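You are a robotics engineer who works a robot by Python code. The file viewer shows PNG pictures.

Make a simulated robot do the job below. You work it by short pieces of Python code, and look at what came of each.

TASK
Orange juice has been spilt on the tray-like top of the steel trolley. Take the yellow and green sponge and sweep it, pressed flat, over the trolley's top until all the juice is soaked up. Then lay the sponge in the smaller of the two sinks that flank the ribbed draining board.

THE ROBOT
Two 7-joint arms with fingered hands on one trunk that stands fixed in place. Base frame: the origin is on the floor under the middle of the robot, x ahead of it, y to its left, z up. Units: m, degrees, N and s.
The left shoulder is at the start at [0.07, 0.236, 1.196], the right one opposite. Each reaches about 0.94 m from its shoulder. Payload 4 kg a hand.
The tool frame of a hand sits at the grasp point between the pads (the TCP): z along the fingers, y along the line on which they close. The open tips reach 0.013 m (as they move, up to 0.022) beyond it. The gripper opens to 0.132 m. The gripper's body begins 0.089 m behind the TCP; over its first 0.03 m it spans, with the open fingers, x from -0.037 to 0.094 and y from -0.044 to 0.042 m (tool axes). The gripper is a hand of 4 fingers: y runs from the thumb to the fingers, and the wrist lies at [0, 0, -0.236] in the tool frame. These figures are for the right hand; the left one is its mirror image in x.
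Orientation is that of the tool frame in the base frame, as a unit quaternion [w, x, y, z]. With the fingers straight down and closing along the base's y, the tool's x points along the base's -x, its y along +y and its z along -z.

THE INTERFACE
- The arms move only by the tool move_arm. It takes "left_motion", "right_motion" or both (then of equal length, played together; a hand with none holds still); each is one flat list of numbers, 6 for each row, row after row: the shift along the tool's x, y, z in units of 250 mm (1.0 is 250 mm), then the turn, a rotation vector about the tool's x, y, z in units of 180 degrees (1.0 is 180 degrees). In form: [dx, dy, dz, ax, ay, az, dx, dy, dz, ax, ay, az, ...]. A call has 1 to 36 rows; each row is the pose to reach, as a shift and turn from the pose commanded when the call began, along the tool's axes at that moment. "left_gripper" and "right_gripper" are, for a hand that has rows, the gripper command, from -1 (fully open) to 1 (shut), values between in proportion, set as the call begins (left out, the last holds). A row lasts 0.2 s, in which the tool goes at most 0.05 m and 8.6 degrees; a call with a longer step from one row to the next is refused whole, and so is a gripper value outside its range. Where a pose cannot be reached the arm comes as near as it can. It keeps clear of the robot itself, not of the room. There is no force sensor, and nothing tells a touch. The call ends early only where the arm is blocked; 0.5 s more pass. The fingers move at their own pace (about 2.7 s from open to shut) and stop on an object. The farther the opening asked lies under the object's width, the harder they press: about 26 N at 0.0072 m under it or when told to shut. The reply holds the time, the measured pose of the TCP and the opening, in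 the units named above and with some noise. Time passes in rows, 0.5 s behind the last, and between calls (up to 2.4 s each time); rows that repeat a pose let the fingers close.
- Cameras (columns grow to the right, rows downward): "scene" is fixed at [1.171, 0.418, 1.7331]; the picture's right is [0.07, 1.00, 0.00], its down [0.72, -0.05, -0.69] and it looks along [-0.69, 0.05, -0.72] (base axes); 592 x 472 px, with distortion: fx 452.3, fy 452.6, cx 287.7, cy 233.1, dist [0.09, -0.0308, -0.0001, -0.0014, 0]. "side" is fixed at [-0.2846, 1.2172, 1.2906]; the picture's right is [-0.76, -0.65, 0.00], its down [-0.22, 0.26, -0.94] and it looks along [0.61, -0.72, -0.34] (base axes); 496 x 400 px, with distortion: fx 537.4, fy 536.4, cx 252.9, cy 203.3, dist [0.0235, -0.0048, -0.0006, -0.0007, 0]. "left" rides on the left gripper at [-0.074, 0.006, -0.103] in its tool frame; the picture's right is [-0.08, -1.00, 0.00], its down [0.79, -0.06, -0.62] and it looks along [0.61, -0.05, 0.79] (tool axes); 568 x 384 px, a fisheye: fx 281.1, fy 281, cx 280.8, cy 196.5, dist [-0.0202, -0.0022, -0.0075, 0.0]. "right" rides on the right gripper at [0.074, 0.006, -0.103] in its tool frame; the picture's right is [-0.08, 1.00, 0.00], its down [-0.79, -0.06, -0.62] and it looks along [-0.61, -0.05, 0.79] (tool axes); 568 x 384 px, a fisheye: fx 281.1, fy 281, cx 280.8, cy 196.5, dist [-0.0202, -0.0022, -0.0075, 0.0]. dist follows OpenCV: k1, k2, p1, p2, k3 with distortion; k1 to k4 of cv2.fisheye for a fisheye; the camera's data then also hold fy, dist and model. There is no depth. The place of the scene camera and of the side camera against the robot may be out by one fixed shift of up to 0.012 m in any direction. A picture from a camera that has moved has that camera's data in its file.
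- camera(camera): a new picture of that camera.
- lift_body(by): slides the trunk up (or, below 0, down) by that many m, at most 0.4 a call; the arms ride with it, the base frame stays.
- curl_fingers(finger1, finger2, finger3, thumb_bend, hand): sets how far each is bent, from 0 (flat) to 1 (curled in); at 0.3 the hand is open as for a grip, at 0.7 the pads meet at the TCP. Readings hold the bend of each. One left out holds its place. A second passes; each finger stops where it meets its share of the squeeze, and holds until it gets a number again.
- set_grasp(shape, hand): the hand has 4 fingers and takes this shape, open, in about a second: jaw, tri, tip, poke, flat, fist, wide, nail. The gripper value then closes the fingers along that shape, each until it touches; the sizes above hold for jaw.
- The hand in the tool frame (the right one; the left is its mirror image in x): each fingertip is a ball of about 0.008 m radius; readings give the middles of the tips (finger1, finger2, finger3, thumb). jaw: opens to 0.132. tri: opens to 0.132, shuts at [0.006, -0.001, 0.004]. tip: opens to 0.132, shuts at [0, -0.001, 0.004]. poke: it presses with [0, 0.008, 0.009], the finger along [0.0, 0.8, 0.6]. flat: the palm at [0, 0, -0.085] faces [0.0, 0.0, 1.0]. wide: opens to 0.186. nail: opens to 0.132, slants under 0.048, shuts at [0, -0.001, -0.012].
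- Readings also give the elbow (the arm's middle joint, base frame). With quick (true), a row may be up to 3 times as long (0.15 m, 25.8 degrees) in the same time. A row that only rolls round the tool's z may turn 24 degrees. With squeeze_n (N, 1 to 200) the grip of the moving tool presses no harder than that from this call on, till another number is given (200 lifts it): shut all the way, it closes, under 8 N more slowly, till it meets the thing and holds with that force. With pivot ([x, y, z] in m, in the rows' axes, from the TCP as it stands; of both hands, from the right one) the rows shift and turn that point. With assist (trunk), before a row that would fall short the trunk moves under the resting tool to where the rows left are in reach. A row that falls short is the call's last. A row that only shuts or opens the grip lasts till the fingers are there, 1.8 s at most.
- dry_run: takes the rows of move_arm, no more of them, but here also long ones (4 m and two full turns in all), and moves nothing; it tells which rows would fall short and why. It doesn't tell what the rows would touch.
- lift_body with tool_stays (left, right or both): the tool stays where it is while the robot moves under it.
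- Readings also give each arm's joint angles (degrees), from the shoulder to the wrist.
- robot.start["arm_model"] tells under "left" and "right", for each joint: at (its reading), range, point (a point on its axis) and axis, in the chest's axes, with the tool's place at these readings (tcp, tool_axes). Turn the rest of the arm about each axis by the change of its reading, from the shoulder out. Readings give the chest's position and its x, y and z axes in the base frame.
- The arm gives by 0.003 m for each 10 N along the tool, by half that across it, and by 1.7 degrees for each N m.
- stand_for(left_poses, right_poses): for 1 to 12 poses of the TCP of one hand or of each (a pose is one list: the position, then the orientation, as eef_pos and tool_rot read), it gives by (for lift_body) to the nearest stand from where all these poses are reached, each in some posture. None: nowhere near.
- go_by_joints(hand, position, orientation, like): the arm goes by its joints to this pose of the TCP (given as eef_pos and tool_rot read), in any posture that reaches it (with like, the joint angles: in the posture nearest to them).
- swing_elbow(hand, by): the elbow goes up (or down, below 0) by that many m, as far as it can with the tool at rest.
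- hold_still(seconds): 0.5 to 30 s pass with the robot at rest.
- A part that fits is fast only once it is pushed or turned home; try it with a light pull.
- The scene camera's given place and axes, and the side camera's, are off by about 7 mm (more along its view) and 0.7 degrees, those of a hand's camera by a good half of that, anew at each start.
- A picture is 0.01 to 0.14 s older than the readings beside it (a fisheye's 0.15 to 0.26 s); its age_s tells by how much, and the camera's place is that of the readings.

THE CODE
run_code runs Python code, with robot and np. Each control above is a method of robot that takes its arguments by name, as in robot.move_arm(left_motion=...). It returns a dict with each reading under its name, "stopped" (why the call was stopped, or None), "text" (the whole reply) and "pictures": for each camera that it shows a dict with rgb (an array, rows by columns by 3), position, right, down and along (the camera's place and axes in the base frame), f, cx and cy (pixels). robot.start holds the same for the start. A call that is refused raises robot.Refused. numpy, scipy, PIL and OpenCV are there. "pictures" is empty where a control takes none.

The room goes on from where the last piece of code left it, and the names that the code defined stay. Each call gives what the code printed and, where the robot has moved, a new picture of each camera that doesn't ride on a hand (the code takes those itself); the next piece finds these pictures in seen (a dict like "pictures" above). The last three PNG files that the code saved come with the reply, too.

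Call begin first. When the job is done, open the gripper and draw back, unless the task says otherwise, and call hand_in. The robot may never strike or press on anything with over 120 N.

Request:
begin()

```text
The code runs in /workdir/runs/start0.
t: 0.0
left_eef_pos: [0.3629, 0.4272, 1.1431]
left_tool_rot: [-0.001, -0.001, 1.0, -0.001]
left_grip_width: 0.1317
left_shape: jaw
left_bend: [0.3, 0.3, 0.3, 0.3]
left_fingertips: [[-0.0229, 0.0744, 0.0049], [0.0003, 0.0742, 0.0049], [0.023, 0.0735, 0.0053], [-0.0006, -0.0762, 0.0038]]
left_joint angles: [9.7, 143.9, -0.5, 119.9, -66.3, 50.5, -144.0]
left_elbow: [0.0504, 0.4399, 1.4772]
right_eef_pos: [0.4851, 0.0164, 1.1403]
right_tool_rot: [0.0, 0.0, 1.0, 0.0]
right_grip_width: 0.1317
right_shape: jaw
right_bend: [0.3, 0.3, 0.3, 0.3]
right_fingertips: [[0.0236, 0.0744, 0.005], [0.0006, 0.0733, 0.0048], [-0.0229, 0.0738, 0.005], [0.0001, -0.0749, 0.004]]
right_joint angles: [134.4, 5.1, -105.0, 86.2, -83.7, 44.6, 77.6]
right_elbow: [0.3265, -0.237, 1.4352]
trunk travel left (down, up): [-0.675, 0.265]
chest position: [0.003, 0.0015, 1.1951]
chest axes: [[1.0, -0.0002, -0.0026], [0.0002, 1.0, -0.0015], [0.0026, 0.0015, 1.0]]
at 0 s; pictures: scene, side
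```

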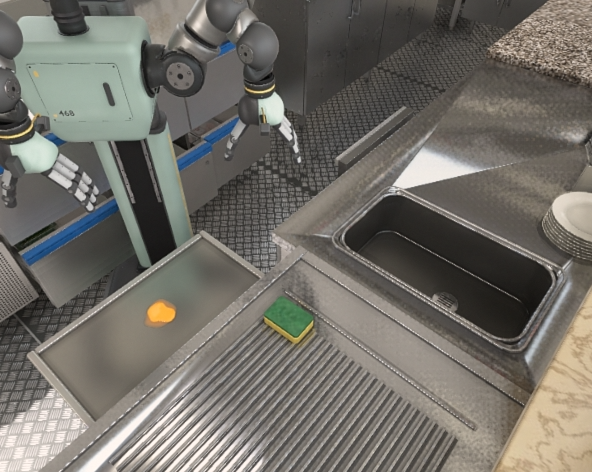

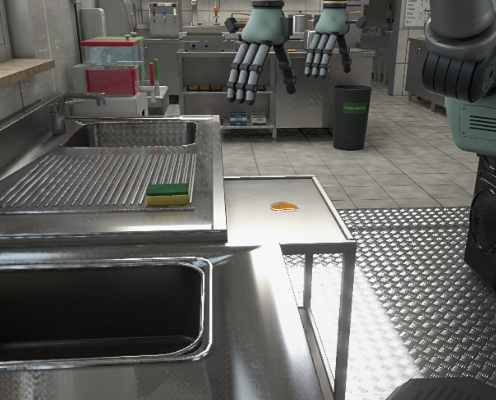

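```python
import numpy as np, cv2
from PIL import Image
print(robot.start.keys())
for k,v in robot.start['pictures'].items():
    print(k, {a:b for a,b in v.items() if a!='rgb'})
print(robot.start['arm_model'])
def save(img,name,s=2):
    Image.fromarray(cv2.resize(img,None,fx=s,fy=s,interpolation=cv2.INTER_CUBIC)).save(name)
L=robot.camera(camera='left'); R=robot.camera(camera='right')
print(L['text'])
for k,v in L['pictures'].items():
    print(k, {a:b for a,b in v.items() if a!='rgb'})
save(L['pictures']['left']['rgb'],'l.png')
save(R['pictures']['right']['rgb'],'r.png')
save(robot.start['pictures']['side']['rgb'],'s.png',2.5)
```

```text
dict_keys(['stopped', 'text', 't', 'left_eef_pos', 'left_tool_rot', 'left_grip_width', 'left_shape', 'left_bend', 'left_fingertips', 'left_joint angles', 'left_elbow', 'right_eef_pos', 'right_tool_rot', 'right_grip_width', 'right_shape', 'right_bend', 'right_fingertips', 'right_joint angles', 'right_elbow', 'trunk travel left (down, up)', 'chest position', 'chest axes', 'pictures', 'arm_model'])
scene {'position': array([1.171 , 0.418 , 1.7331]), 'right': array([0.0698, 0.9976, 0.    ]), 'down': array([ 0.7202, -0.0504, -0.6919]), 'along': array([-0.6902,  0.0483, -0.722 ]), 'f': 452.3, 'cx': 287.7, 'cy': 233.1, 'fy': 452.6, 'dist': array([ 0.09  , -0.0308, -0.0001, -0.0014,  0.    ]), 'model': 'radial', 'age_s': 0.037}
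right {'position': array([0.4115, 0.0226, 1.2422]), 'right': array([ 7.890e-02,  9.969e-01, -3.000e-04]), 'down': array([ 0.785 , -0.0619,  0.6163]), 'along': array([ 0.6143, -0.0489, -0.7875]), 'f': 281.1, 'cx': 280.8, 'cy': 196.5, 'fy': 281.0, 'dist': array([-0.0202, -0.0022, -0.0075,  0.    ]), 'model': 'fisheye', 'age_s': 0.219}
left {'position': array([0.4374, 0.431 , 1.2457]), 'right': array([ 7.790e-02, -9.969e-01,  6.000e-04]), 'down': array([-0.7839, -0.0609,  0.6179]), 'along': array([-0.616 , -0.0485, -0.7863]), 'f': 281.1, 'cx': 280.8, 'cy': 196.5, 'fy': 281.0, 'dist': array([-0.0202, -0.0022, -0.0075,  0.    ]), 'model': 'fisheye', 'age_s': 0.18}
side {'position': array([-0.2846,  1.2172,  1.2906]), 'right': array([-0.7623, -0.6472,  0.    ]), 'down': array([-0.2196,  0.2586, -0.9407]), 'along': array([ 0.6088, -0.7171, -0.3392]), 'f': 537.4, 'cx': 252.9, 'cy': 203.3, 'fy': 536.4, 'dist': array([ 0.0235, -0.0048, -0.0006, -0.0007,  0.    ]), 'model': 'radial', 'age_s': 0.021}
{'left': {'at': [9.71, 143.89, -0.46, 119.87, -66.32, 50.48, -143.98], 'range': [[-66.0, 170.0], [-23.0, 147.0], [-147.0, 147.0], [2.0, 144.0], [-84.0, 84.0], [-115.0, 115.0], [-172.0, 172.0]], 'point': [[0.0669, 0.1605, 0.0007], [0.0669, 0.2337, 0.0008], [0.0525, 0.295, 0.0838], [0.0498, 0.4382, 0.2828], [0.3203, 0.3738, 0.2364], [0.3561, 0.4228, 0.1867], [0.3563, 0.4229, 0.1317]], 'axis': [[0.0, -1.0, -0.0015], [0.9852, -0.0003, 0.1712], [0.1383, -0.5882, -0.7968], [0.093, 0.8087, -0.5808], [-0.3711, -0.5132, -0.7739], [-0.8088, 0.5881, -0.0021], [-0.004, -0.0019, 1.0]], 'slides': [False, False, False, False, False, False, False], 'tcp': [0.3571, 0.4233, -0.0497], 'tool_axes': [[-1.0, 0.0001, -0.004], [0.0001, 1.0, 0.0019], [0.004, 0.0019, -1.0]]}, 'right': {'at': [134.4, 5.15, -104.98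, 86.16, -83.66, 44.62, 77.58], 'range': [[-66.0, 170.0], [-23.0, 147.0], [-147.0, 147.0], [2.0, 144.0], [-84.0, 84.0], [-115.0, 115.0], [-172.0, 172.0]], 'point': [[0.0669, -0.1641, 0.0002], [0.0669, -0.2373, 0.0001], [0.1409, -0.2468, 0.0729], [0.3211, -0.2386, 0.2389], [0.4241, 0.0238, 0.24], [0.4781, 0.0121, 0.1844], [0.4784, 0.0122, 0.1294]], 'axis': [[0.0, -1.0, -0.0015], [0.7015, 0.0011, -0.7127], [0.7098, -0.0908, 0.6985], [-0.6611, 0.2564, 0.7051], [0.692, -0.1549, 0.7051], [0.2153, 0.9765, 0.0033], [0.0044, 0.0024, -1.0]], 'slides': [False, False, False, False, False, False, False], 'tcp': [0.4792, 0.0126, -0.052], 'tool_axes': [[-1.0, 0.0002, -0.0044], [0.0002, 1.0, 0.0024], [0.0044, 0.0024, -1.0]]}}
taken
left {'position': array([0.4374, 0.431 , 1.2457]), 'right': array([ 7.790e-02, -9.969e-01,  6.000e-04]), 'down': array([-0.7839, -0.0609,  0.6179]), 'along': array([-0.616 , -0.0485, -0.7863]), 'f': 281.1, 'cx': 280.8, 'cy': 196.5, 'fy': 281.0, 'dist': array([-0.0202, -0.0022, -0.0075,  0.    ]), 'model': 'fisheye', 'age_s': 0.18}
at 0 s; pictures: l.png, r.png, s.png
```

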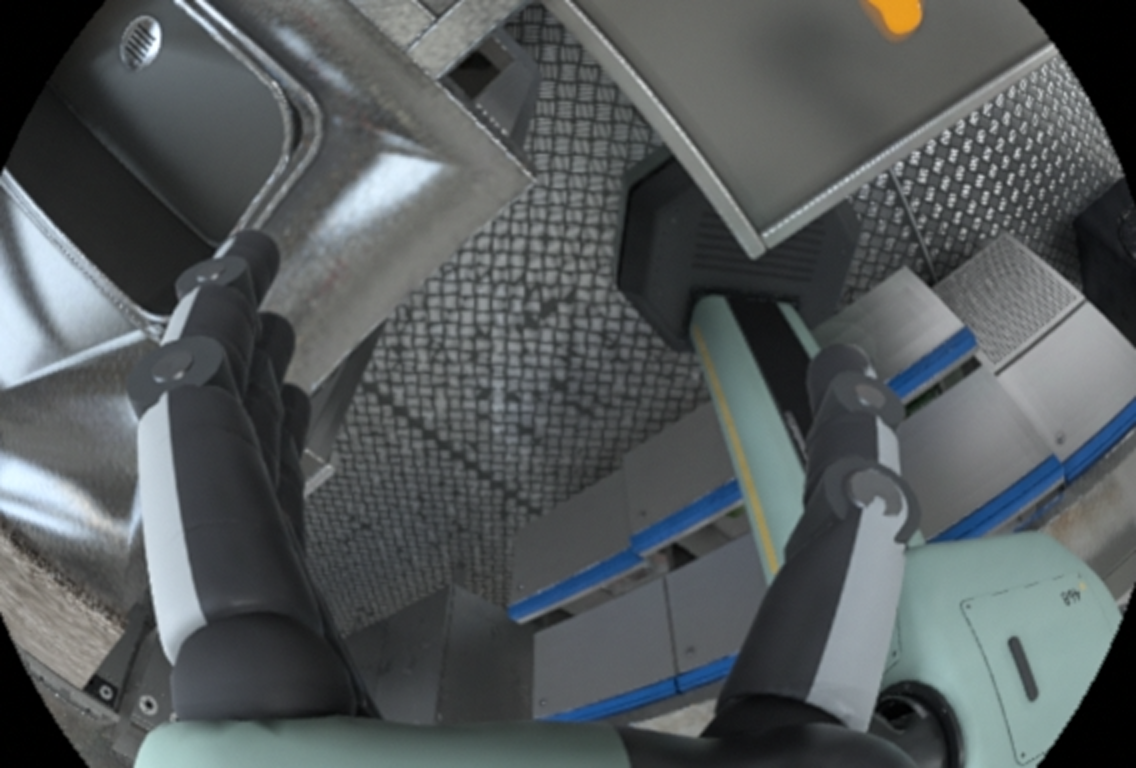

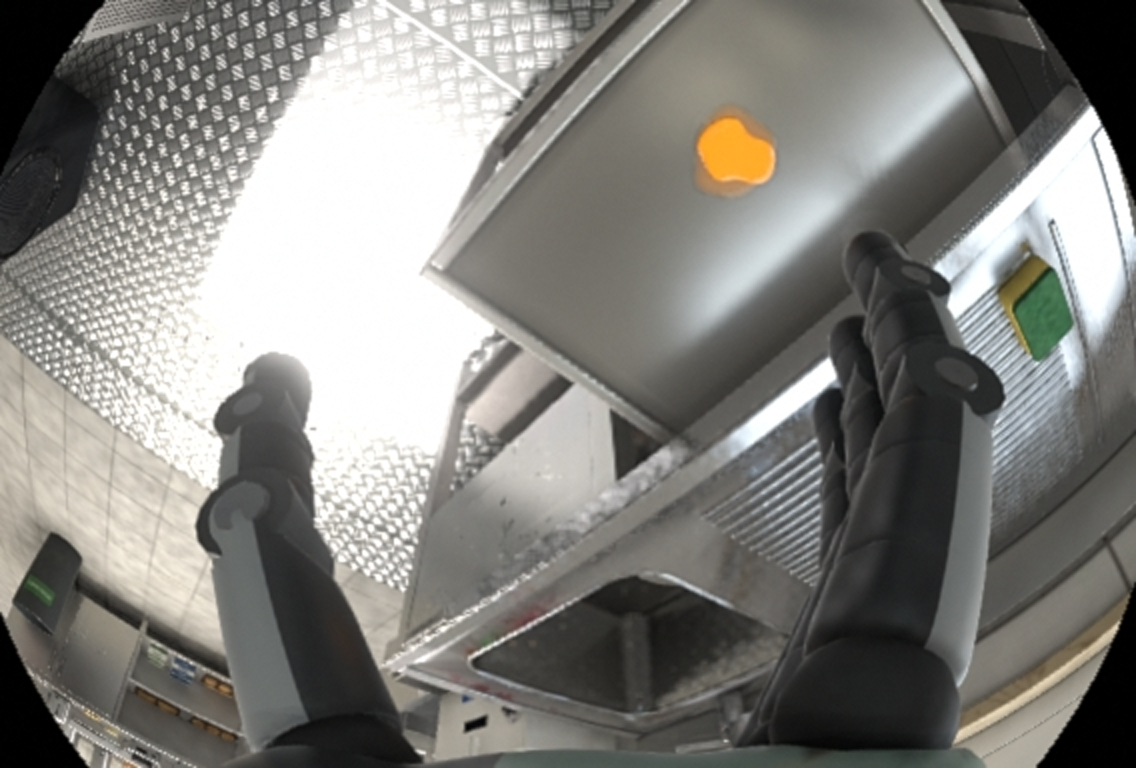

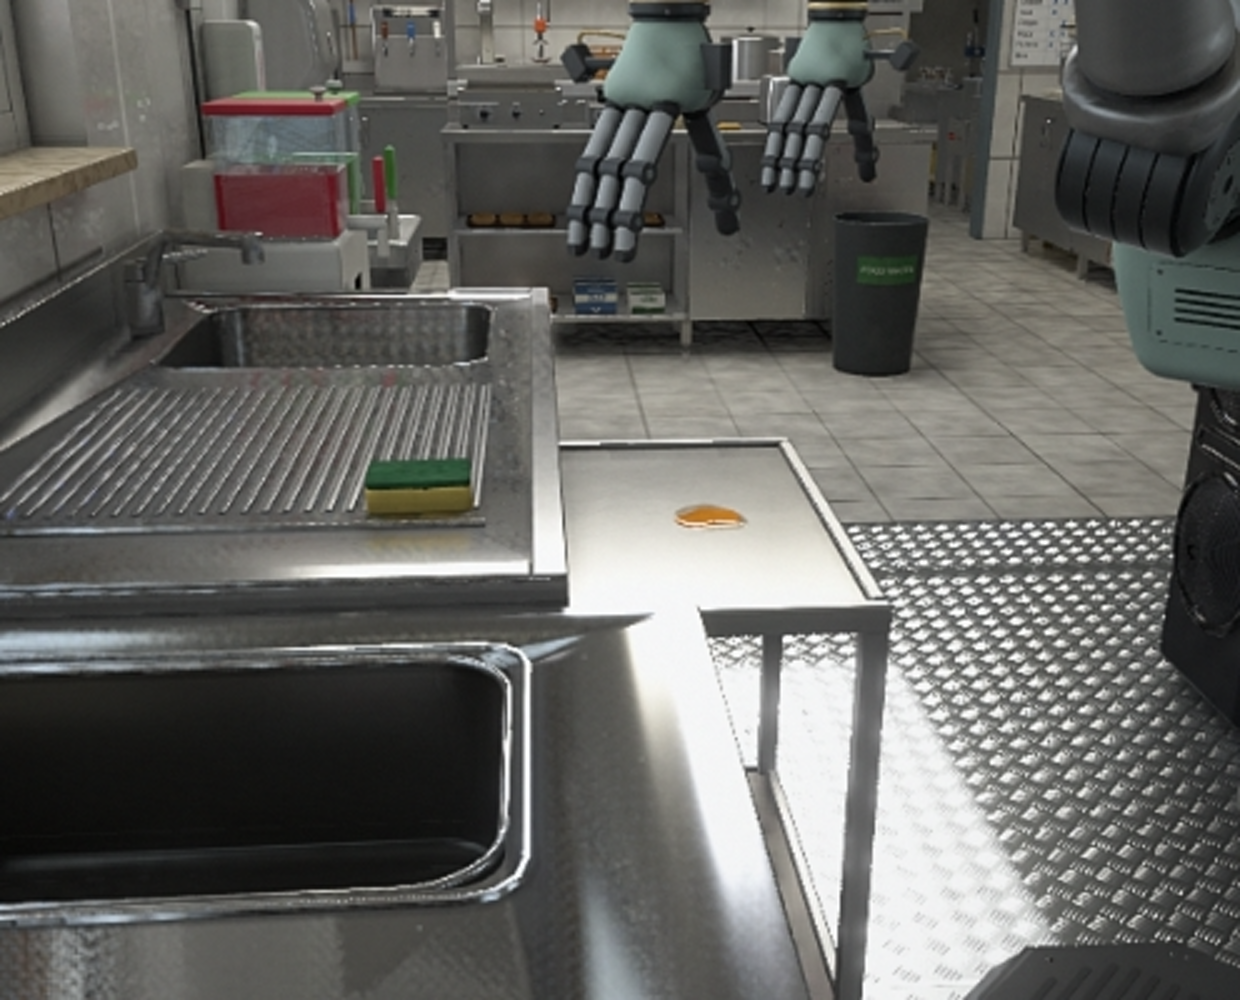

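```python
from scipy.spatial.transform import Rotation as Rot
def Kof(p): return np.array([[p['f'],0,p['cx']],[0,p.get('fy',p['f']),p['cy']],[0,0,1.]])
def Rof(p): return np.array([p['right'],p['down'],p['along']])
def ray(p,uv):
    uv=np.array(uv,float).reshape(-1,1,2)
    if p['model']=='fisheye':
        d=np.array(p['dist'])
        x=(uv[:,0,0]-p['cx'])/p['f']; y=(uv[:,0,1]-p['cy'])/p['fy']
        td=np.hypot(x,y); t=td.copy()
        for _ in range(30):
            f=t*(1+d[0]*t**2+d[1]*t**4+d[2]*t**6+d[3]*t**8)-td
            df=1+3*d[0]*t**2+5*d[1]*t**4+7*d[2]*t**6+9*d[3]*t**8
            t-=f/df
        s=np.sin(t)/np.maximum(td,1e-9)
        v=np.stack([x*s,y*s,np.cos(t)],1)
    else:
        n=cv2.undistortPoints(uv,Kof(p),np.array(p['dist']))[:,0]
        v=np.c_[n,np.ones(len(n))]; v/=np.linalg.norm(v,axis=1)[:,None]
    return (v@Rof(p)).squeeze()
def proj(p,P):
    P=np.array(P,float).reshape(-1,3)
    c=(P-p['position'])@Rof(p).T
    if p['model']=='fisheye':
        d=np.array(p['dist']); r=np.hypot(c[:,0],c[:,1]); t=np.arctan2(r,c[:,2])
        td=t*(1+d[0]*t**2+d[1]*t**4+d[2]*t**6+d[3]*t**8)
        uv=np.stack([p['cx']+p['f']*td*c[:,0]/np.maximum(r,1e-9),p['cy']+p['fy']*td*c[:,1]/np.maximum(r,1e-9)],1)
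    else:
        uv=cv2.projectPoints(c,np.zeros(3),np.zeros(3),Kof(p),np.array(p['dist']))[0][:,0]
    return uv.squeeze()
def onz(p,uv,z):
    v=np.atleast_2d(ray(p,uv)); t=(z-p['position'][2])/v[:,2]
    return (p['position']+v*t[:,None]).squeeze()
def tri(obs):
    A=np.zeros((3,3));b=np.zeros(3)
    for p,uv in obs:
        v=ray(p,uv); M=np.eye(3)-np.outer(v,v); A+=M; b+=M@p['position']
    X=np.linalg.solve(A,b)
    return X.round(4),[ (proj(p,X)-np.array(uv)).round(1) for p,uv in obs]
def crop(p,x0,y0,x1,y1,name,s=6,grid=10):
    img=p['rgb'] if isinstance(p,dict) else p
    c=cv2.resize(np.ascontiguousarray(img[y0:y1,x0:x1]),None,fx=s,fy=s,interpolation=cv2.INTER_CUBIC)
    if grid:
        for x in range((x0//grid+1)*grid,x1,grid):
            X=int((x-x0+.5)*s); cv2.line(c,(X,0),(X,8),(255,0,0),1)
            if x%(2*grid)==0: cv2.putText(c,str(x),(X-12,20),0,0.4,(255,255,0),1)
        for y in range((y0//grid+1)*grid,y1,grid):
            Y=int((y-y0+.5)*s); cv2.line(c,(0,Y),(8,Y),(255,0,0),1)
            if y%(2*grid)==0: cv2.putText(c,str(y),(10,Y+4),0,0.4,(255,255,0),1)
    Image.fromarray(c).save(name)
S0=robot.start['pictures']['scene']; D0=robot.start['pictures']['side']; L0=L['pictures']['left']; R0=R['pictures']['right']
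save(S0['rgb'],'sc.png',2.5)
crop(S0,240,270,340,360,'a.png',10)
crop(D0,120,160,370,270,'b.png',5)
```

```text
at 0 s; pictures: sc.png, a.png, b.png
```

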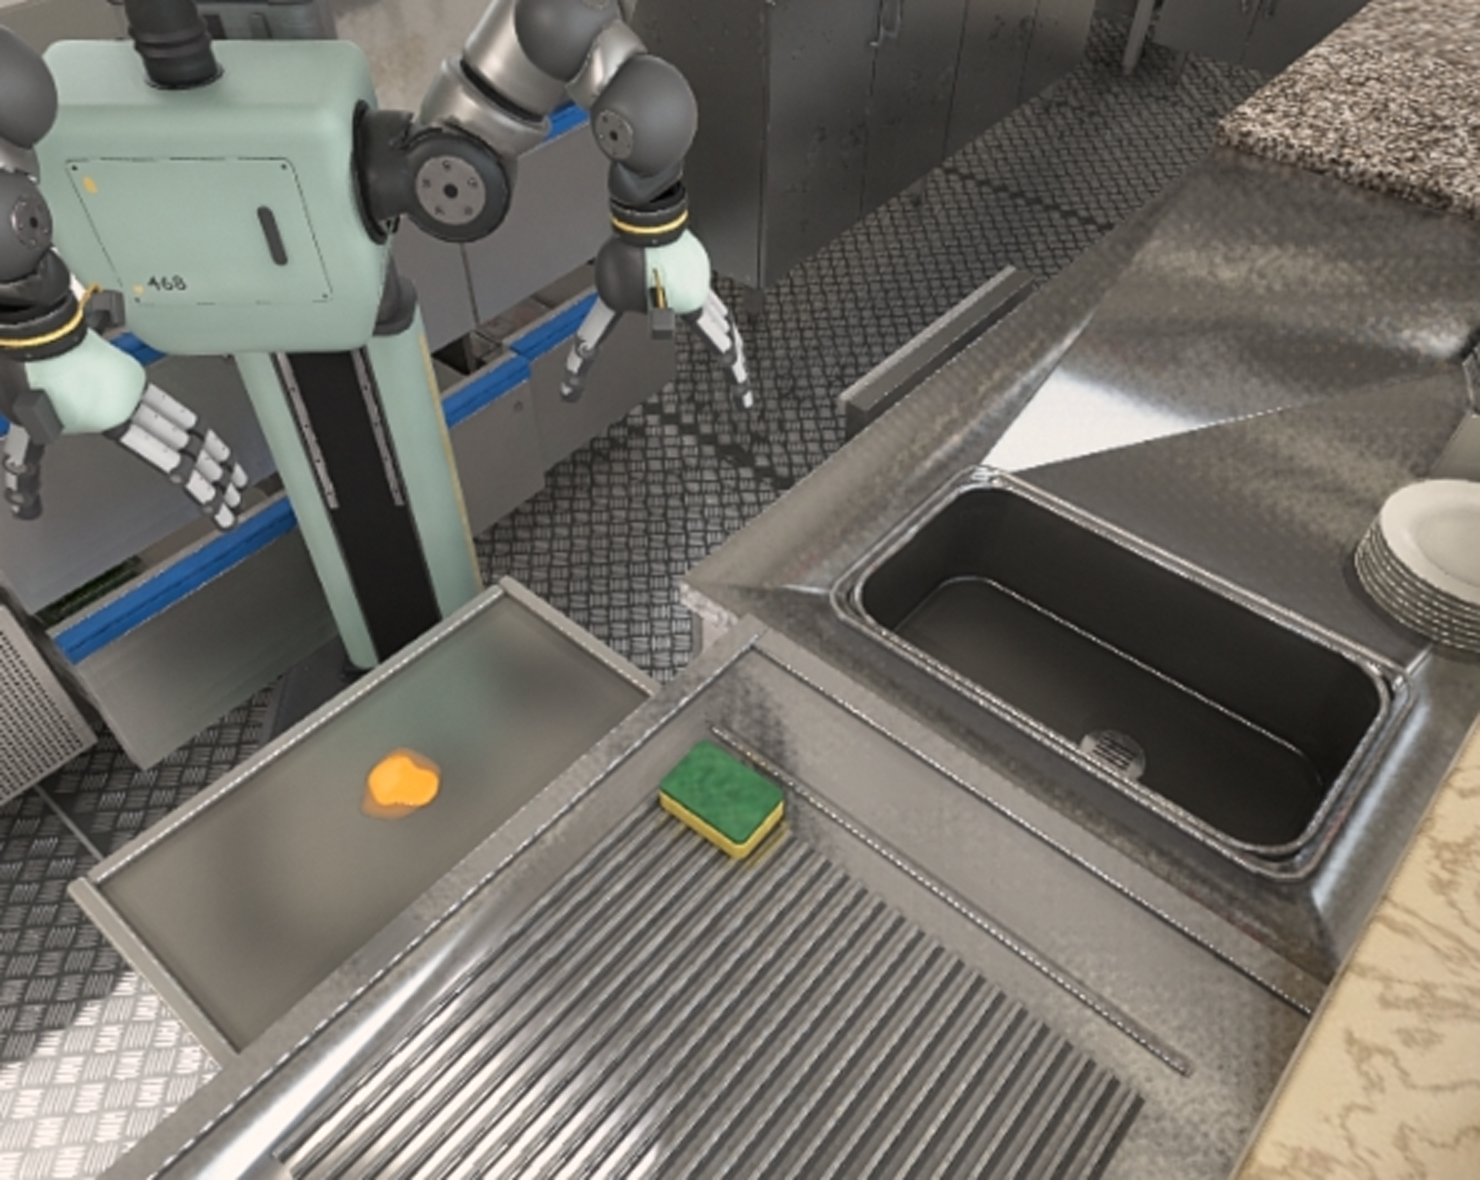

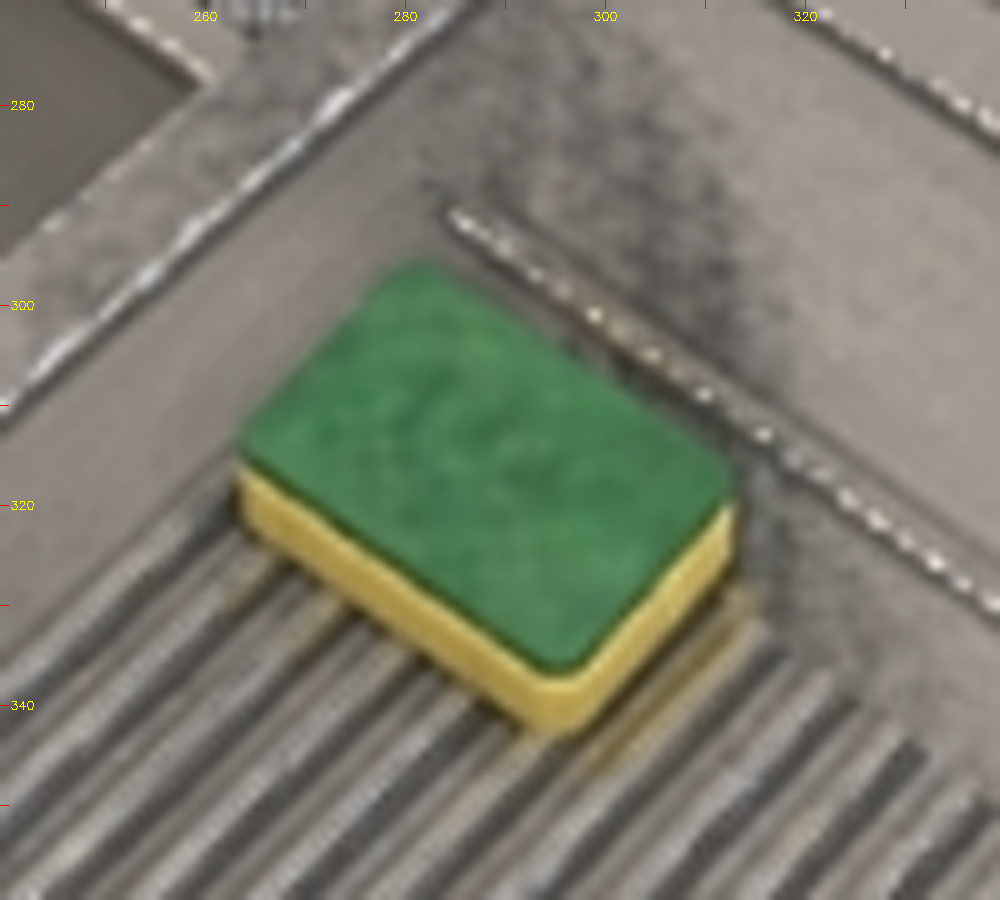

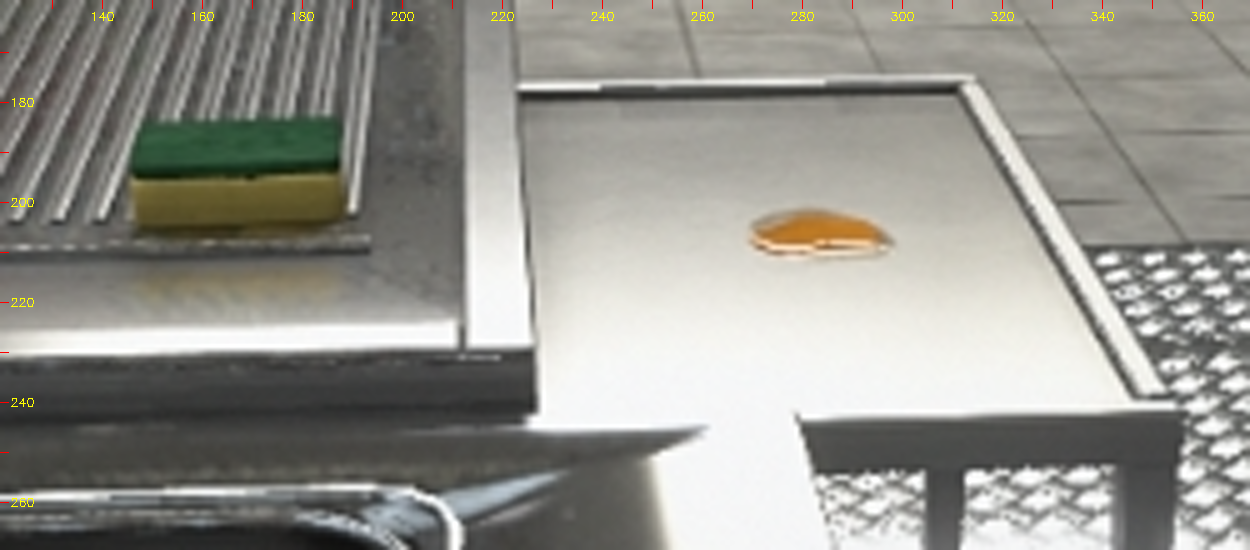

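```python
print('A',tri([(S0,(281,294)),(D0,(188.5,190.5))]))
print('B',tri([(S0,(314,317)),(D0,(146,191.5))]))
print('C',tri([(S0,(295.5,337)),(D0,(148,184))]))
print('D',tri([(S0,(262,314)),(D0,(187,183))]))
print('puddle',tri([(S0,(161,312.5)),(D0,(283,206)),(R0,(368,75.5)),]))
print('puddle',tri([(S0,(161,312.5)),(D0,(283,206))]))
print('trolley corner near-left',tri([(S0,(202,230.5)),(D0,(356,241)),(L0,(378,128))]))
print('trolley corner near-right',tri([(S0,(27.5,355)),(D0,(314,175)),(R0,(210.5,135))]))
print('board corner',tri([(S0,(300,246)),(D0,(226.5,229))]))
print('sink counter corner',tri([(S0,(273,232)),(D0,(279,242)),(L0,(267,90))]))
crop(R0,180,240,460,384,'a.png',4)
crop(D0,0,80,250,180,'b.png',5)
```

```text
A (array([0.5662, 0.4426, 0.908 ]), [array([-1.2, -1. ]), array([-1.4,  0.6])])
B (array([0.6321, 0.5093, 0.9088]), [array([-1.3, -0.9]), array([-1.5,  0.5])])
C (array([0.6767, 0.4666, 0.9068]), [array([-1.1, -0.8]), array([-1.1,  0.4])])
D (array([0.6154, 0.3996, 0.9057]), [array([-0.8, -0.6]), array([-0.8,  0.4])])
puddle (array([0.5195, 0.1536, 0.8009]), [array([-0.7, -1.5]), array([-1.5,  0.7]), array([-0.9, -0. ])])
puddle (array([0.5197, 0.1522, 0.8001]), [array([-1.2, -1.2]), array([-1.3,  0.9])])
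trolley corner near-left (array([0.2536, 0.2376, 0.8028]), [array([ 0.2, -0.2]), array([-2.5,  1.5]), array([2.3, 2.8])])
trolley corner near-right (array([ 0.6086, -0.12  ,  0.8039]), [array([-0.1, -2.2]), array([-1.6,  1.2]), array([-1.8,  0.8])])
board corner (array([0.3974, 0.5005, 0.878 ]), [array([-1.2, -1. ]), array([-1.8,  0.9])])
sink counter corner (array([0.3173, 0.4373, 0.8507]), [array([-0.2, -0.8]), array([-3.2,  1.2]), array([2.8, 2.1])])
at 0 s; pictures: a.png, b.png
```

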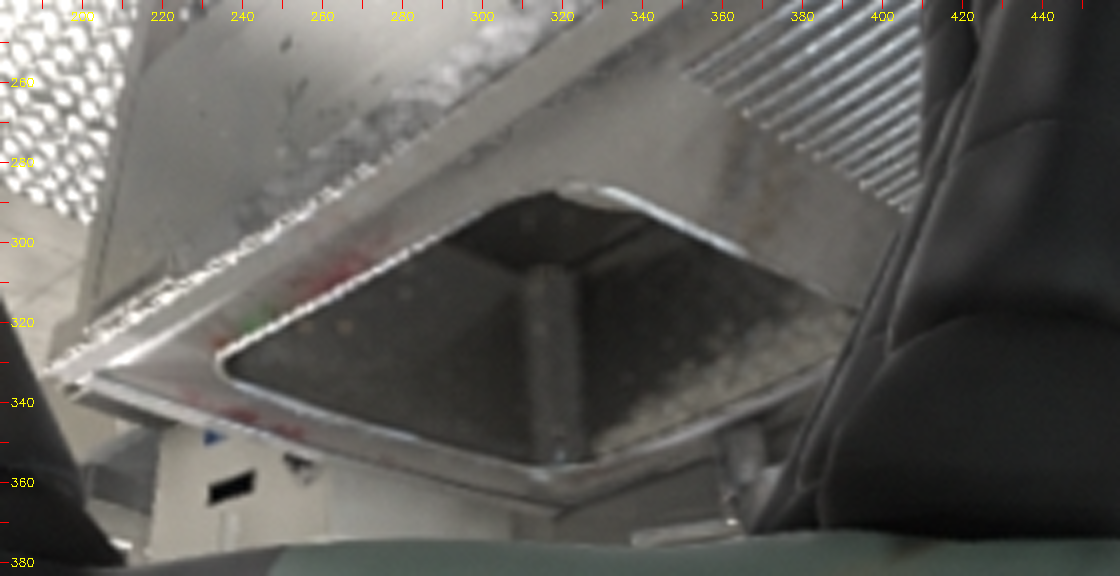

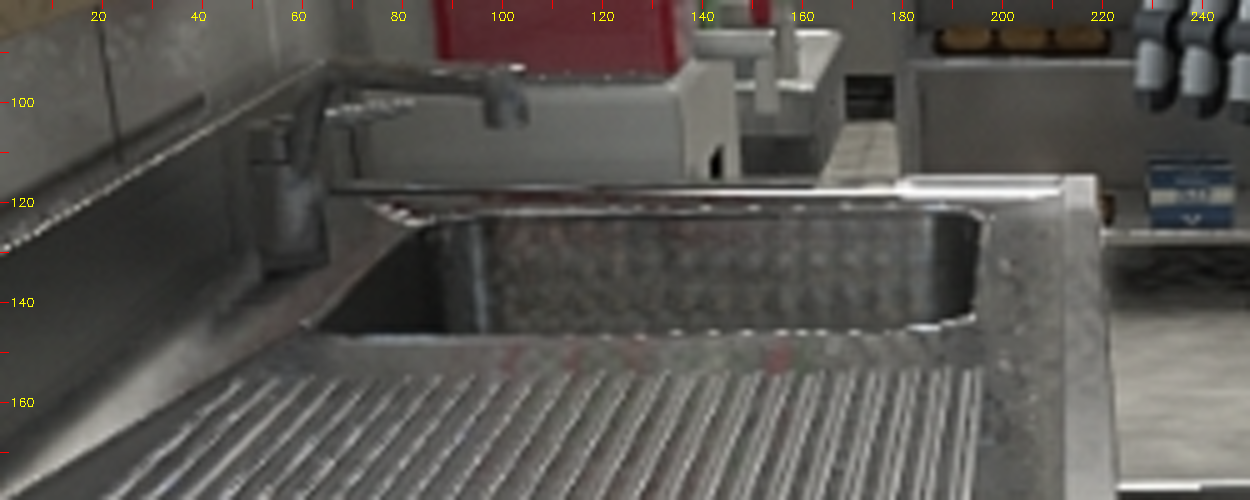

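```python
np.set_printoptions(precision=4,suppress=True)
far=onz(D0,[(60,147),(196,145),(197,121),(84,122)],0.865)
print(far,[np.linalg.norm(far[i]-far[i-1]) for i in range(4)])
far=onz(R0,[(320,283),(230,329),(318,360),(405,320)],0.865)
print(far,[np.linalg.norm(far[i]-far[i-1]) for i in range(4)])
near=onz(S0,[(337,240),(391,190),(560,274),(517,347)],0.85)
print(near,[np.linalg.norm(near[i]-near[i-1]) for i in range(4)])
print(tri([(S0,(445,301)),(L0,(70,21))]))
crop(S0,320,170,592,370,'a.png',5)
crop(L0,0,0,284,200,'b.png',4)
crop(D0,0,230,300,400,'c.png',4)
```

```text
[[ 1.3129  0.3114  0.865 ]
 [ 0.996   0.0022  0.865 ]
 [ 1.29   -0.2873  0.865 ]
 [ 1.6163  0.0225  0.865 ]] [np.float64(0.41898928305770883), np.float64(0.4426923108123593), np.float64(0.41262993631288597), np.float64(0.4499554892101402)]
[[ 0.9729  0.0713  0.865 ]
 [ 1.224  -0.2031  0.865 ]
 [ 1.5696  0.0844  0.865 ]
 [ 1.2574  0.3692  0.865 ]] [np.float64(0.4118868236297011), np.float64(0.3720004019915793), np.float64(0.4495365348759549), np.float64(0.4226502953085852)]
[[0.3613 0.6063 0.85  ]
 [0.172  0.7946 0.85  ]
 [0.5103 1.1281 0.85  ]
 [0.6974 0.9432 0.85  ]] [np.float64(0.4758588710089228), np.float64(0.26702581342145326), np.float64(0.47505997838071223), np.float64(0.26309570570094476)]
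(array([0.4697, 0.9007, 0.7011]), [array([ 0.5, -0.4]), array([ 0.7, -0.5])])
at 0 s; pictures: a.png, b.png, c.png
```

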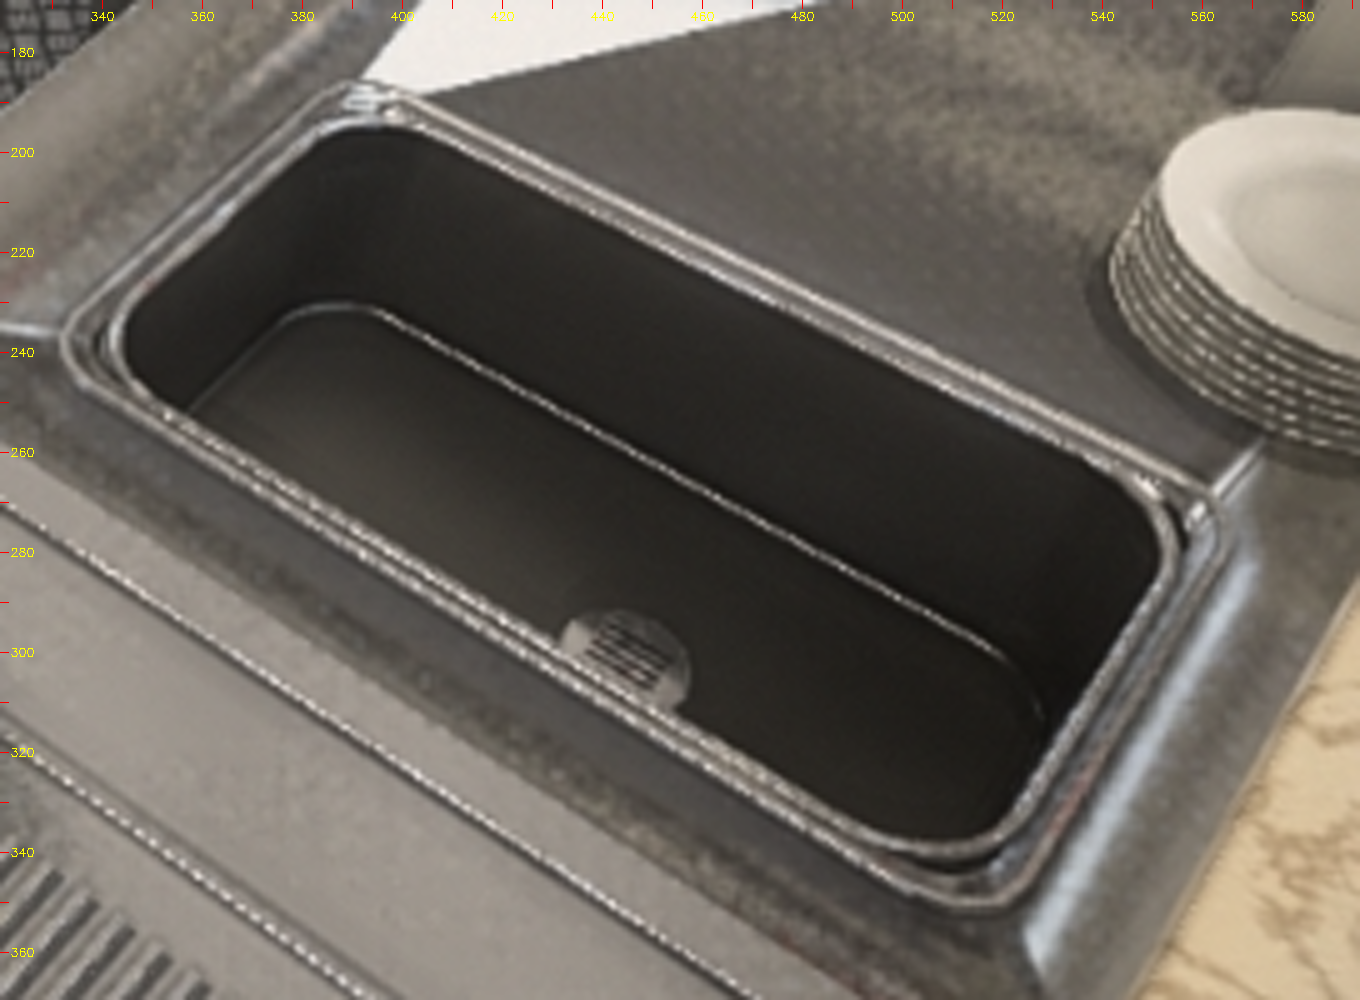

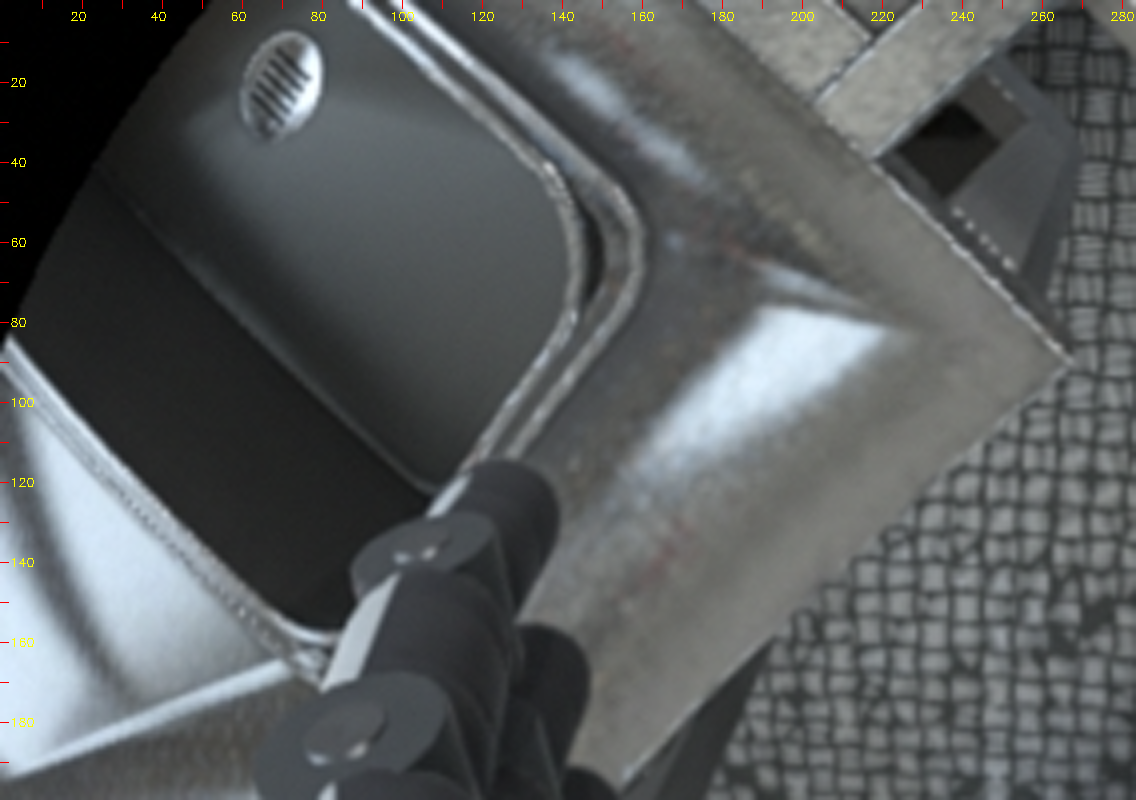

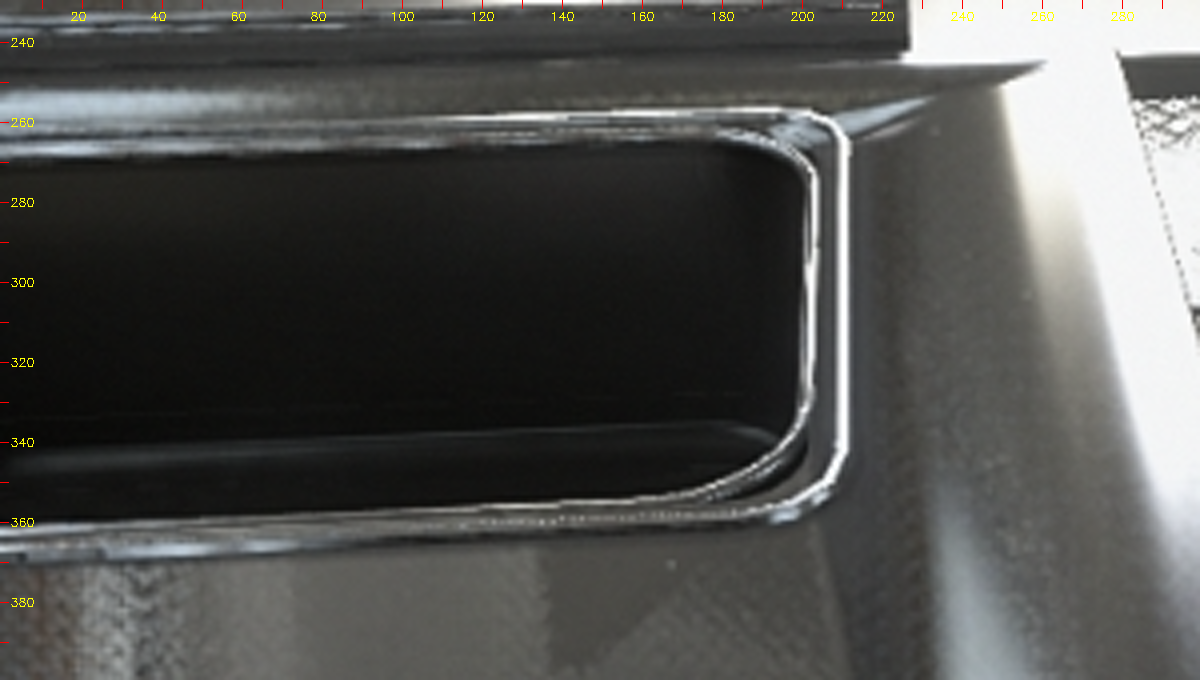

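```python
def q2R(q): return Rot.from_quat([q[1],q[2],q[3],q[0]])
def R2q(r):
    q=r.as_quat(); return [float(q[3]),float(q[0]),float(q[1]),float(q[2])]
DOWN=q2R([0,0,1,0])
def yawR(a): return Rot.from_euler('z',a,degrees=True)*DOWN
st=robot.start
cmd={h:[np.array(st[h+'_eef_pos']),q2R(st[h+'_tool_rot'])] for h in('left','right')}
last=st
def mkrows(h,poses):
    p0,r0=cmd[h]; out=[]
    for p,r in poses:
        d=r0.inv().apply(np.array(p)-p0)/0.25; a=(r0.inv()*r).as_rotvec()/np.pi
        out+= [float(x) for x in list(d)+list(a)]
    return out
def interp(p0,r0,p1,r1,step=0.03,astep=6):
    rv=(r0.inv()*r1).as_rotvec()
    n=int(max(1,np.ceil(np.linalg.norm(np.array(p1)-p0)/step-1e-6),np.ceil(np.degrees(np.linalg.norm(rv))/astep-1e-6)))
    return [(p0+(np.array(p1)-p0)*k/n, r0*Rot.from_rotvec(rv*k/n)) for k in range(1,n+1)]
def rep(h,o):
    p=np.array(o[h+'_eef_pos']); r=q2R(o[h+'_tool_rot'])
    print(h,'t',o['t'],'pos',p,'err mm',((p-cmd[h][0])*1000).round(1),'rot err',np.degrees((r*cmd[h][1].inv()).as_rotvec()).round(2),'w',o[h+'_grip_width'],'stop',o['stopped'])
def play(h,poses,grip=None,quiet=False,**kw):
    global last
    for i in range(0,len(poses),36):
        ch=poses[i:i+36]
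        a={h+'_motion':mkrows(h,ch)}
        if grip is not None: a[h+'_gripper']=float(grip)
        o=robot.move_arm(**a,**kw); last=o
        cmd[h]=[np.array(ch[-1][0],float),ch[-1][1]]
        if o['stopped']:
            print('STOPPED',o['text']); cmd[h]=[np.array(o[h+'_eef_pos']),q2R(o[h+'_tool_rot'])]; break
    if not quiet: rep(h,o)
    return o
def path(h,wps,step=0.03,astep=6):
    p,r=cmd[h]; poses=[]
    for w in wps:
        p1=np.array(w[0],float); r1=w[1] if w[1] is not None else r
        poses+=interp(p,r,p1,r1,step,astep); p,r=p1,r1
    return poses
def go(h,p,r=None,step=0.03,astep=6,grip=None,**kw):
    return play(h,path(h,[(p,r)],step,astep),grip,**kw)
def dry(h,wps):
    o=robot.dry_run(**{h+'_motion':mkrows(h,[(np.array(w[0]),w[1]) for w in wps])}); print(o['text']); return o
def cam(c): return robot.camera(camera=c)['pictures'][c]
Y=yawR(45)
dry('left',[([0.62,0.455,1.02],Y),([0.62,0.455,0.89],Y),([0.62,0.455,1.0],Y),([0.52,0.15,1.0],Y),([0.52,0.15,0.82],Y),([0.58,0.09,0.82],Y),([0.46,0.21,0.82],Y),([0.46,0.21,1.0],Y),([0.38,0.81,1.0],Y),([0.38,0.81,0.72],Y)])
print(robot.stand_for(left_poses=[list(p)+R2q(Y) for p in ([0.62,0.455,1.02],[0.62,0.455,0.89],[0.52,0.15,0.82],[0.58,0.09,0.82],[0.38,0.81,1.0],[0.38,0.81,0.72])])['text'])
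```

```text
left hand would fall short: row 4, 5, 6, 7, 10 (row 4: joint 2, 5 at its end (1 is at the shoulder); short by 0.024 m and 0.0 degrees; another posture of the arm reaches the last pose; with assist the robot looks for a place from which the rows are in reach)
left fingertips at the last pose, as now bent (base frame): [[0.345, 0.878, 0.716], [0.328, 0.862, 0.716], [0.312, 0.845, 0.716], [0.434, 0.755, 0.717]]
by: None
at 0 s; pictures: scene, side
```

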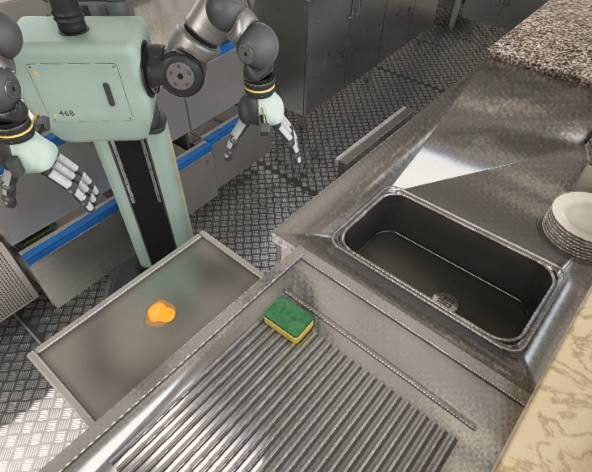

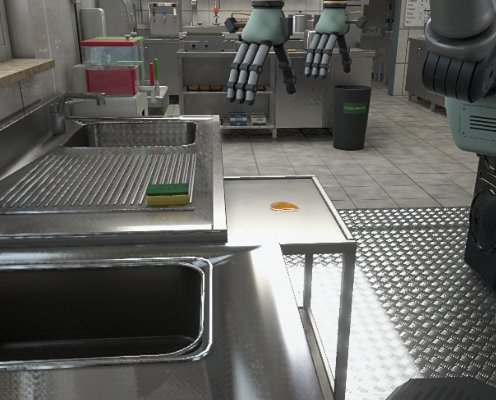

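```python
AM=robot.start['arm_model']
CH0=np.array(st['chest position']); CAX=np.array(st['chest axes'])
def fk(h,q,ch=None):
    m=AM[h]; ch=CH0 if ch is None else np.array(ch)
    T=np.eye(4); pts=[]
    for i in range(7):
        a=np.array(m['axis'][i]); a/=np.linalg.norm(a); p=np.array(m['point'][i])
        pts.append((T@np.r_[p,1])[:3])
        Rm=Rot.from_rotvec(a*np.radians(q[i]-m['at'][i])).as_matrix()
        Ti=np.eye(4); Ti[:3,:3]=Rm; Ti[:3,3]=p-Rm@p
        T=T@Ti
    tcp=(T@np.r_[m['tcp'],1])[:3]; Rt=T[:3,:3]@np.array(m['tool_axes']).T
    return ch+CAX.T@tcp, Rot.from_matrix(CAX.T@Rt), np.array([ch+CAX.T@x for x in pts])
print(fk('left',st['left_joint angles'])[0],fk('right',st['right_joint angles'])[0])
from scipy.optimize import least_squares
def ik(h,p,r,q0,ch=None,w=0.02):
    rg=np.array(AM[h]['range']); mid=rg.mean(1); half=(rg[:,1]-rg[:,0])/2
    def f(q):
        P,Rr,_=fk(h,q,ch)
        return np.r_[(P-p)*100,(Rr*r.inv()).as_rotvec()*30,w*10*((q-mid)/half)**4]
    s=least_squares(f,np.clip(q0,rg[:,0]+1,rg[:,1]-1),bounds=(rg[:,0],rg[:,1]),max_nfev=60)
    e=f(s.x); return s.x,np.linalg.norm(e[:3])/100,np.degrees(np.linalg.norm(e[3:6])/30),np.min(half-abs(s.x-mid))
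rng=np.random.default_rng(0)
def sols(h,p,r,ch=None,n=12):
    rg=np.array(AM[h]['range']); out=[]
    for k in range(n):
        q,e,ea,mg=ik(h,np.array(p),r,rng.uniform(rg[:,0],rg[:,1]),ch)
        if e<0.002 and ea<0.5 and not any(np.abs(q-o[0]).max()<10 for o in out): out.append((q,mg))
    for q,mg in sorted(out,key=lambda o:-o[1]): print('   ',q.round(0),'margin %.0f'%mg,'elbow',fk(h,q,ch)[2][3].round(2))
    return out
for p in ([0.62,0.455,0.89],[0.52,0.15,0.82],[0.36,0.79,0.72]):
  for dz in (0,-0.12):
    print(p,dz); sols('left',p,Y,CH0+[0,0,dz],8)
```

```text
[0.3598 0.4246 1.1436] [0.4818 0.0138 1.1415]
[0.62, 0.455, 0.89] 0
    [108.   1. 125.  65.  64.  30. -23.] margin 20 elbow [0.41 0.27 1.28]
    [ 108.   42. -129.   62.  -72.   24. -116.] margin 12 elbow [0.34 0.45 1.26]
    [ -62.  144.   27.   68.  -54.   36. -103.] margin 3 elbow [0.34 0.43 1.31]
[0.62, 0.455, 0.89] -0.12
    [122.   4. 130.  65.  65.  46. -23.] margin 17 elbow [0.37 0.28 1.24]
    [ 124.   36. -142.   60.  -77.   38. -119.] margin 5 elbow [0.33 0.42 1.22]
[0.52, 0.15, 0.82] 0
    [ 102.   28. -120.  100.  -65.    7.  -64.] margin 19 elbow [0.39 0.37 1.25]
[0.52, 0.15, 0.82] -0.12
    [ 121.   27. -123.  105.  -66.   22.  -60.] margin 18 elbow [0.36 0.37 1.22]
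[0.36, 0.79, 0.72] 0
    [ 39.  42.  46.  32.  52. -83.  24.] margin 30 elbow [0.24 0.48 1.02]
    [  75.   68. -126.   31.  -52.   37. -156.] margin 16 elbow [0.22 0.55 1.14]
[0.36, 0.79, 0.72] -0.12
    [106.  49. 123.  49.  59.  37. -61.] margin 24 elbow [0.27 0.52 1.12]
    [ -48.  122.  -29.   62.  -11.   48. -116.] margin 18 elbow [0.21 0.54 1.17]
    [ 104.   75. -132.   39.  -74.   24. -169.] margin 3 elbow [0.19 0.56 1.08]
at 0 s; pictures: none, as the robot has not moved
```

```python
dry('right',[([0.42,-0.25,1.14],DOWN)])
for p in ([0.5,0.45,1.15],[0.55,0.45,1.12],[0.6,0.45,1.08]):
    q,e,ea,mg=ik('left',np.array(p),Y,[120,42,-129,70,-72,40,-116]); print(p,q.round(),e,ea,mg)
q,e,ea,mg=ik('left',np.array([0.55,0.45,1.12]),Y,[120,42,-129,70,-72,40,-116])
q0=np.array(st['left_joint angles'])
for s in np.linspace(0,1,9):
    P,Rr,pts=fk('left',q0+(q-q0)*s); print(P.round(2),pts[3].round(2),pts[5].round(2))
```

```text
every row is in reach
right fingertips at the last pose, as now bent (base frame): [[0.396, -0.178, 1.136], [0.419, -0.178, 1.136], [0.442, -0.178, 1.136], [0.419, -0.327, 1.137]]
[0.5, 0.45, 1.15] [ 155.   47. -147.   91.  -84.   37. -109.] 0.02948910224789902 4.5677019726737615 1.4210854715202004e-14
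[0.55, 0.45, 1.12] [ 145.   41. -147.   78.  -84.   40. -116.] 0.007076719405651358 1.676831262286986 1.4210854715202004e-14
[0.6, 0.45, 1.08] [ 133.   34. -147.   62.  -82.   44. -121.] 3.602441035048449e-05 0.010327368134719147 2.842170943040401e-14
[0.36 0.42 1.14] [0.05 0.44 1.48] [0.36 0.42 1.38]
[0.35 0.48 1.12] [-0.    0.5   1.41] [0.31 0.54 1.35]
[0.35 0.49 1.07] [-0.01  0.55  1.32] [0.3  0.6  1.28]
[0.39 0.46 1.02] [0.02 0.58 1.24] [0.33 0.61 1.19]
[0.43 0.41 0.98] [0.09 0.58 1.2 ] [0.39 0.58 1.14]
[0.47 0.36 0.97] [0.16 0.57 1.2 ] [0.46 0.53 1.14]
[0.5  0.35 0.98] [0.23 0.54 1.24] [0.52 0.48 1.17]
[0.53 0.37 1.02] [0.26 0.5  1.32] [0.55 0.45 1.24]
[0.55 0.45 1.11] [0.25 0.45 1.4 ] [0.54 0.45 1.35]
at 0 s; pictures: scene, side
```

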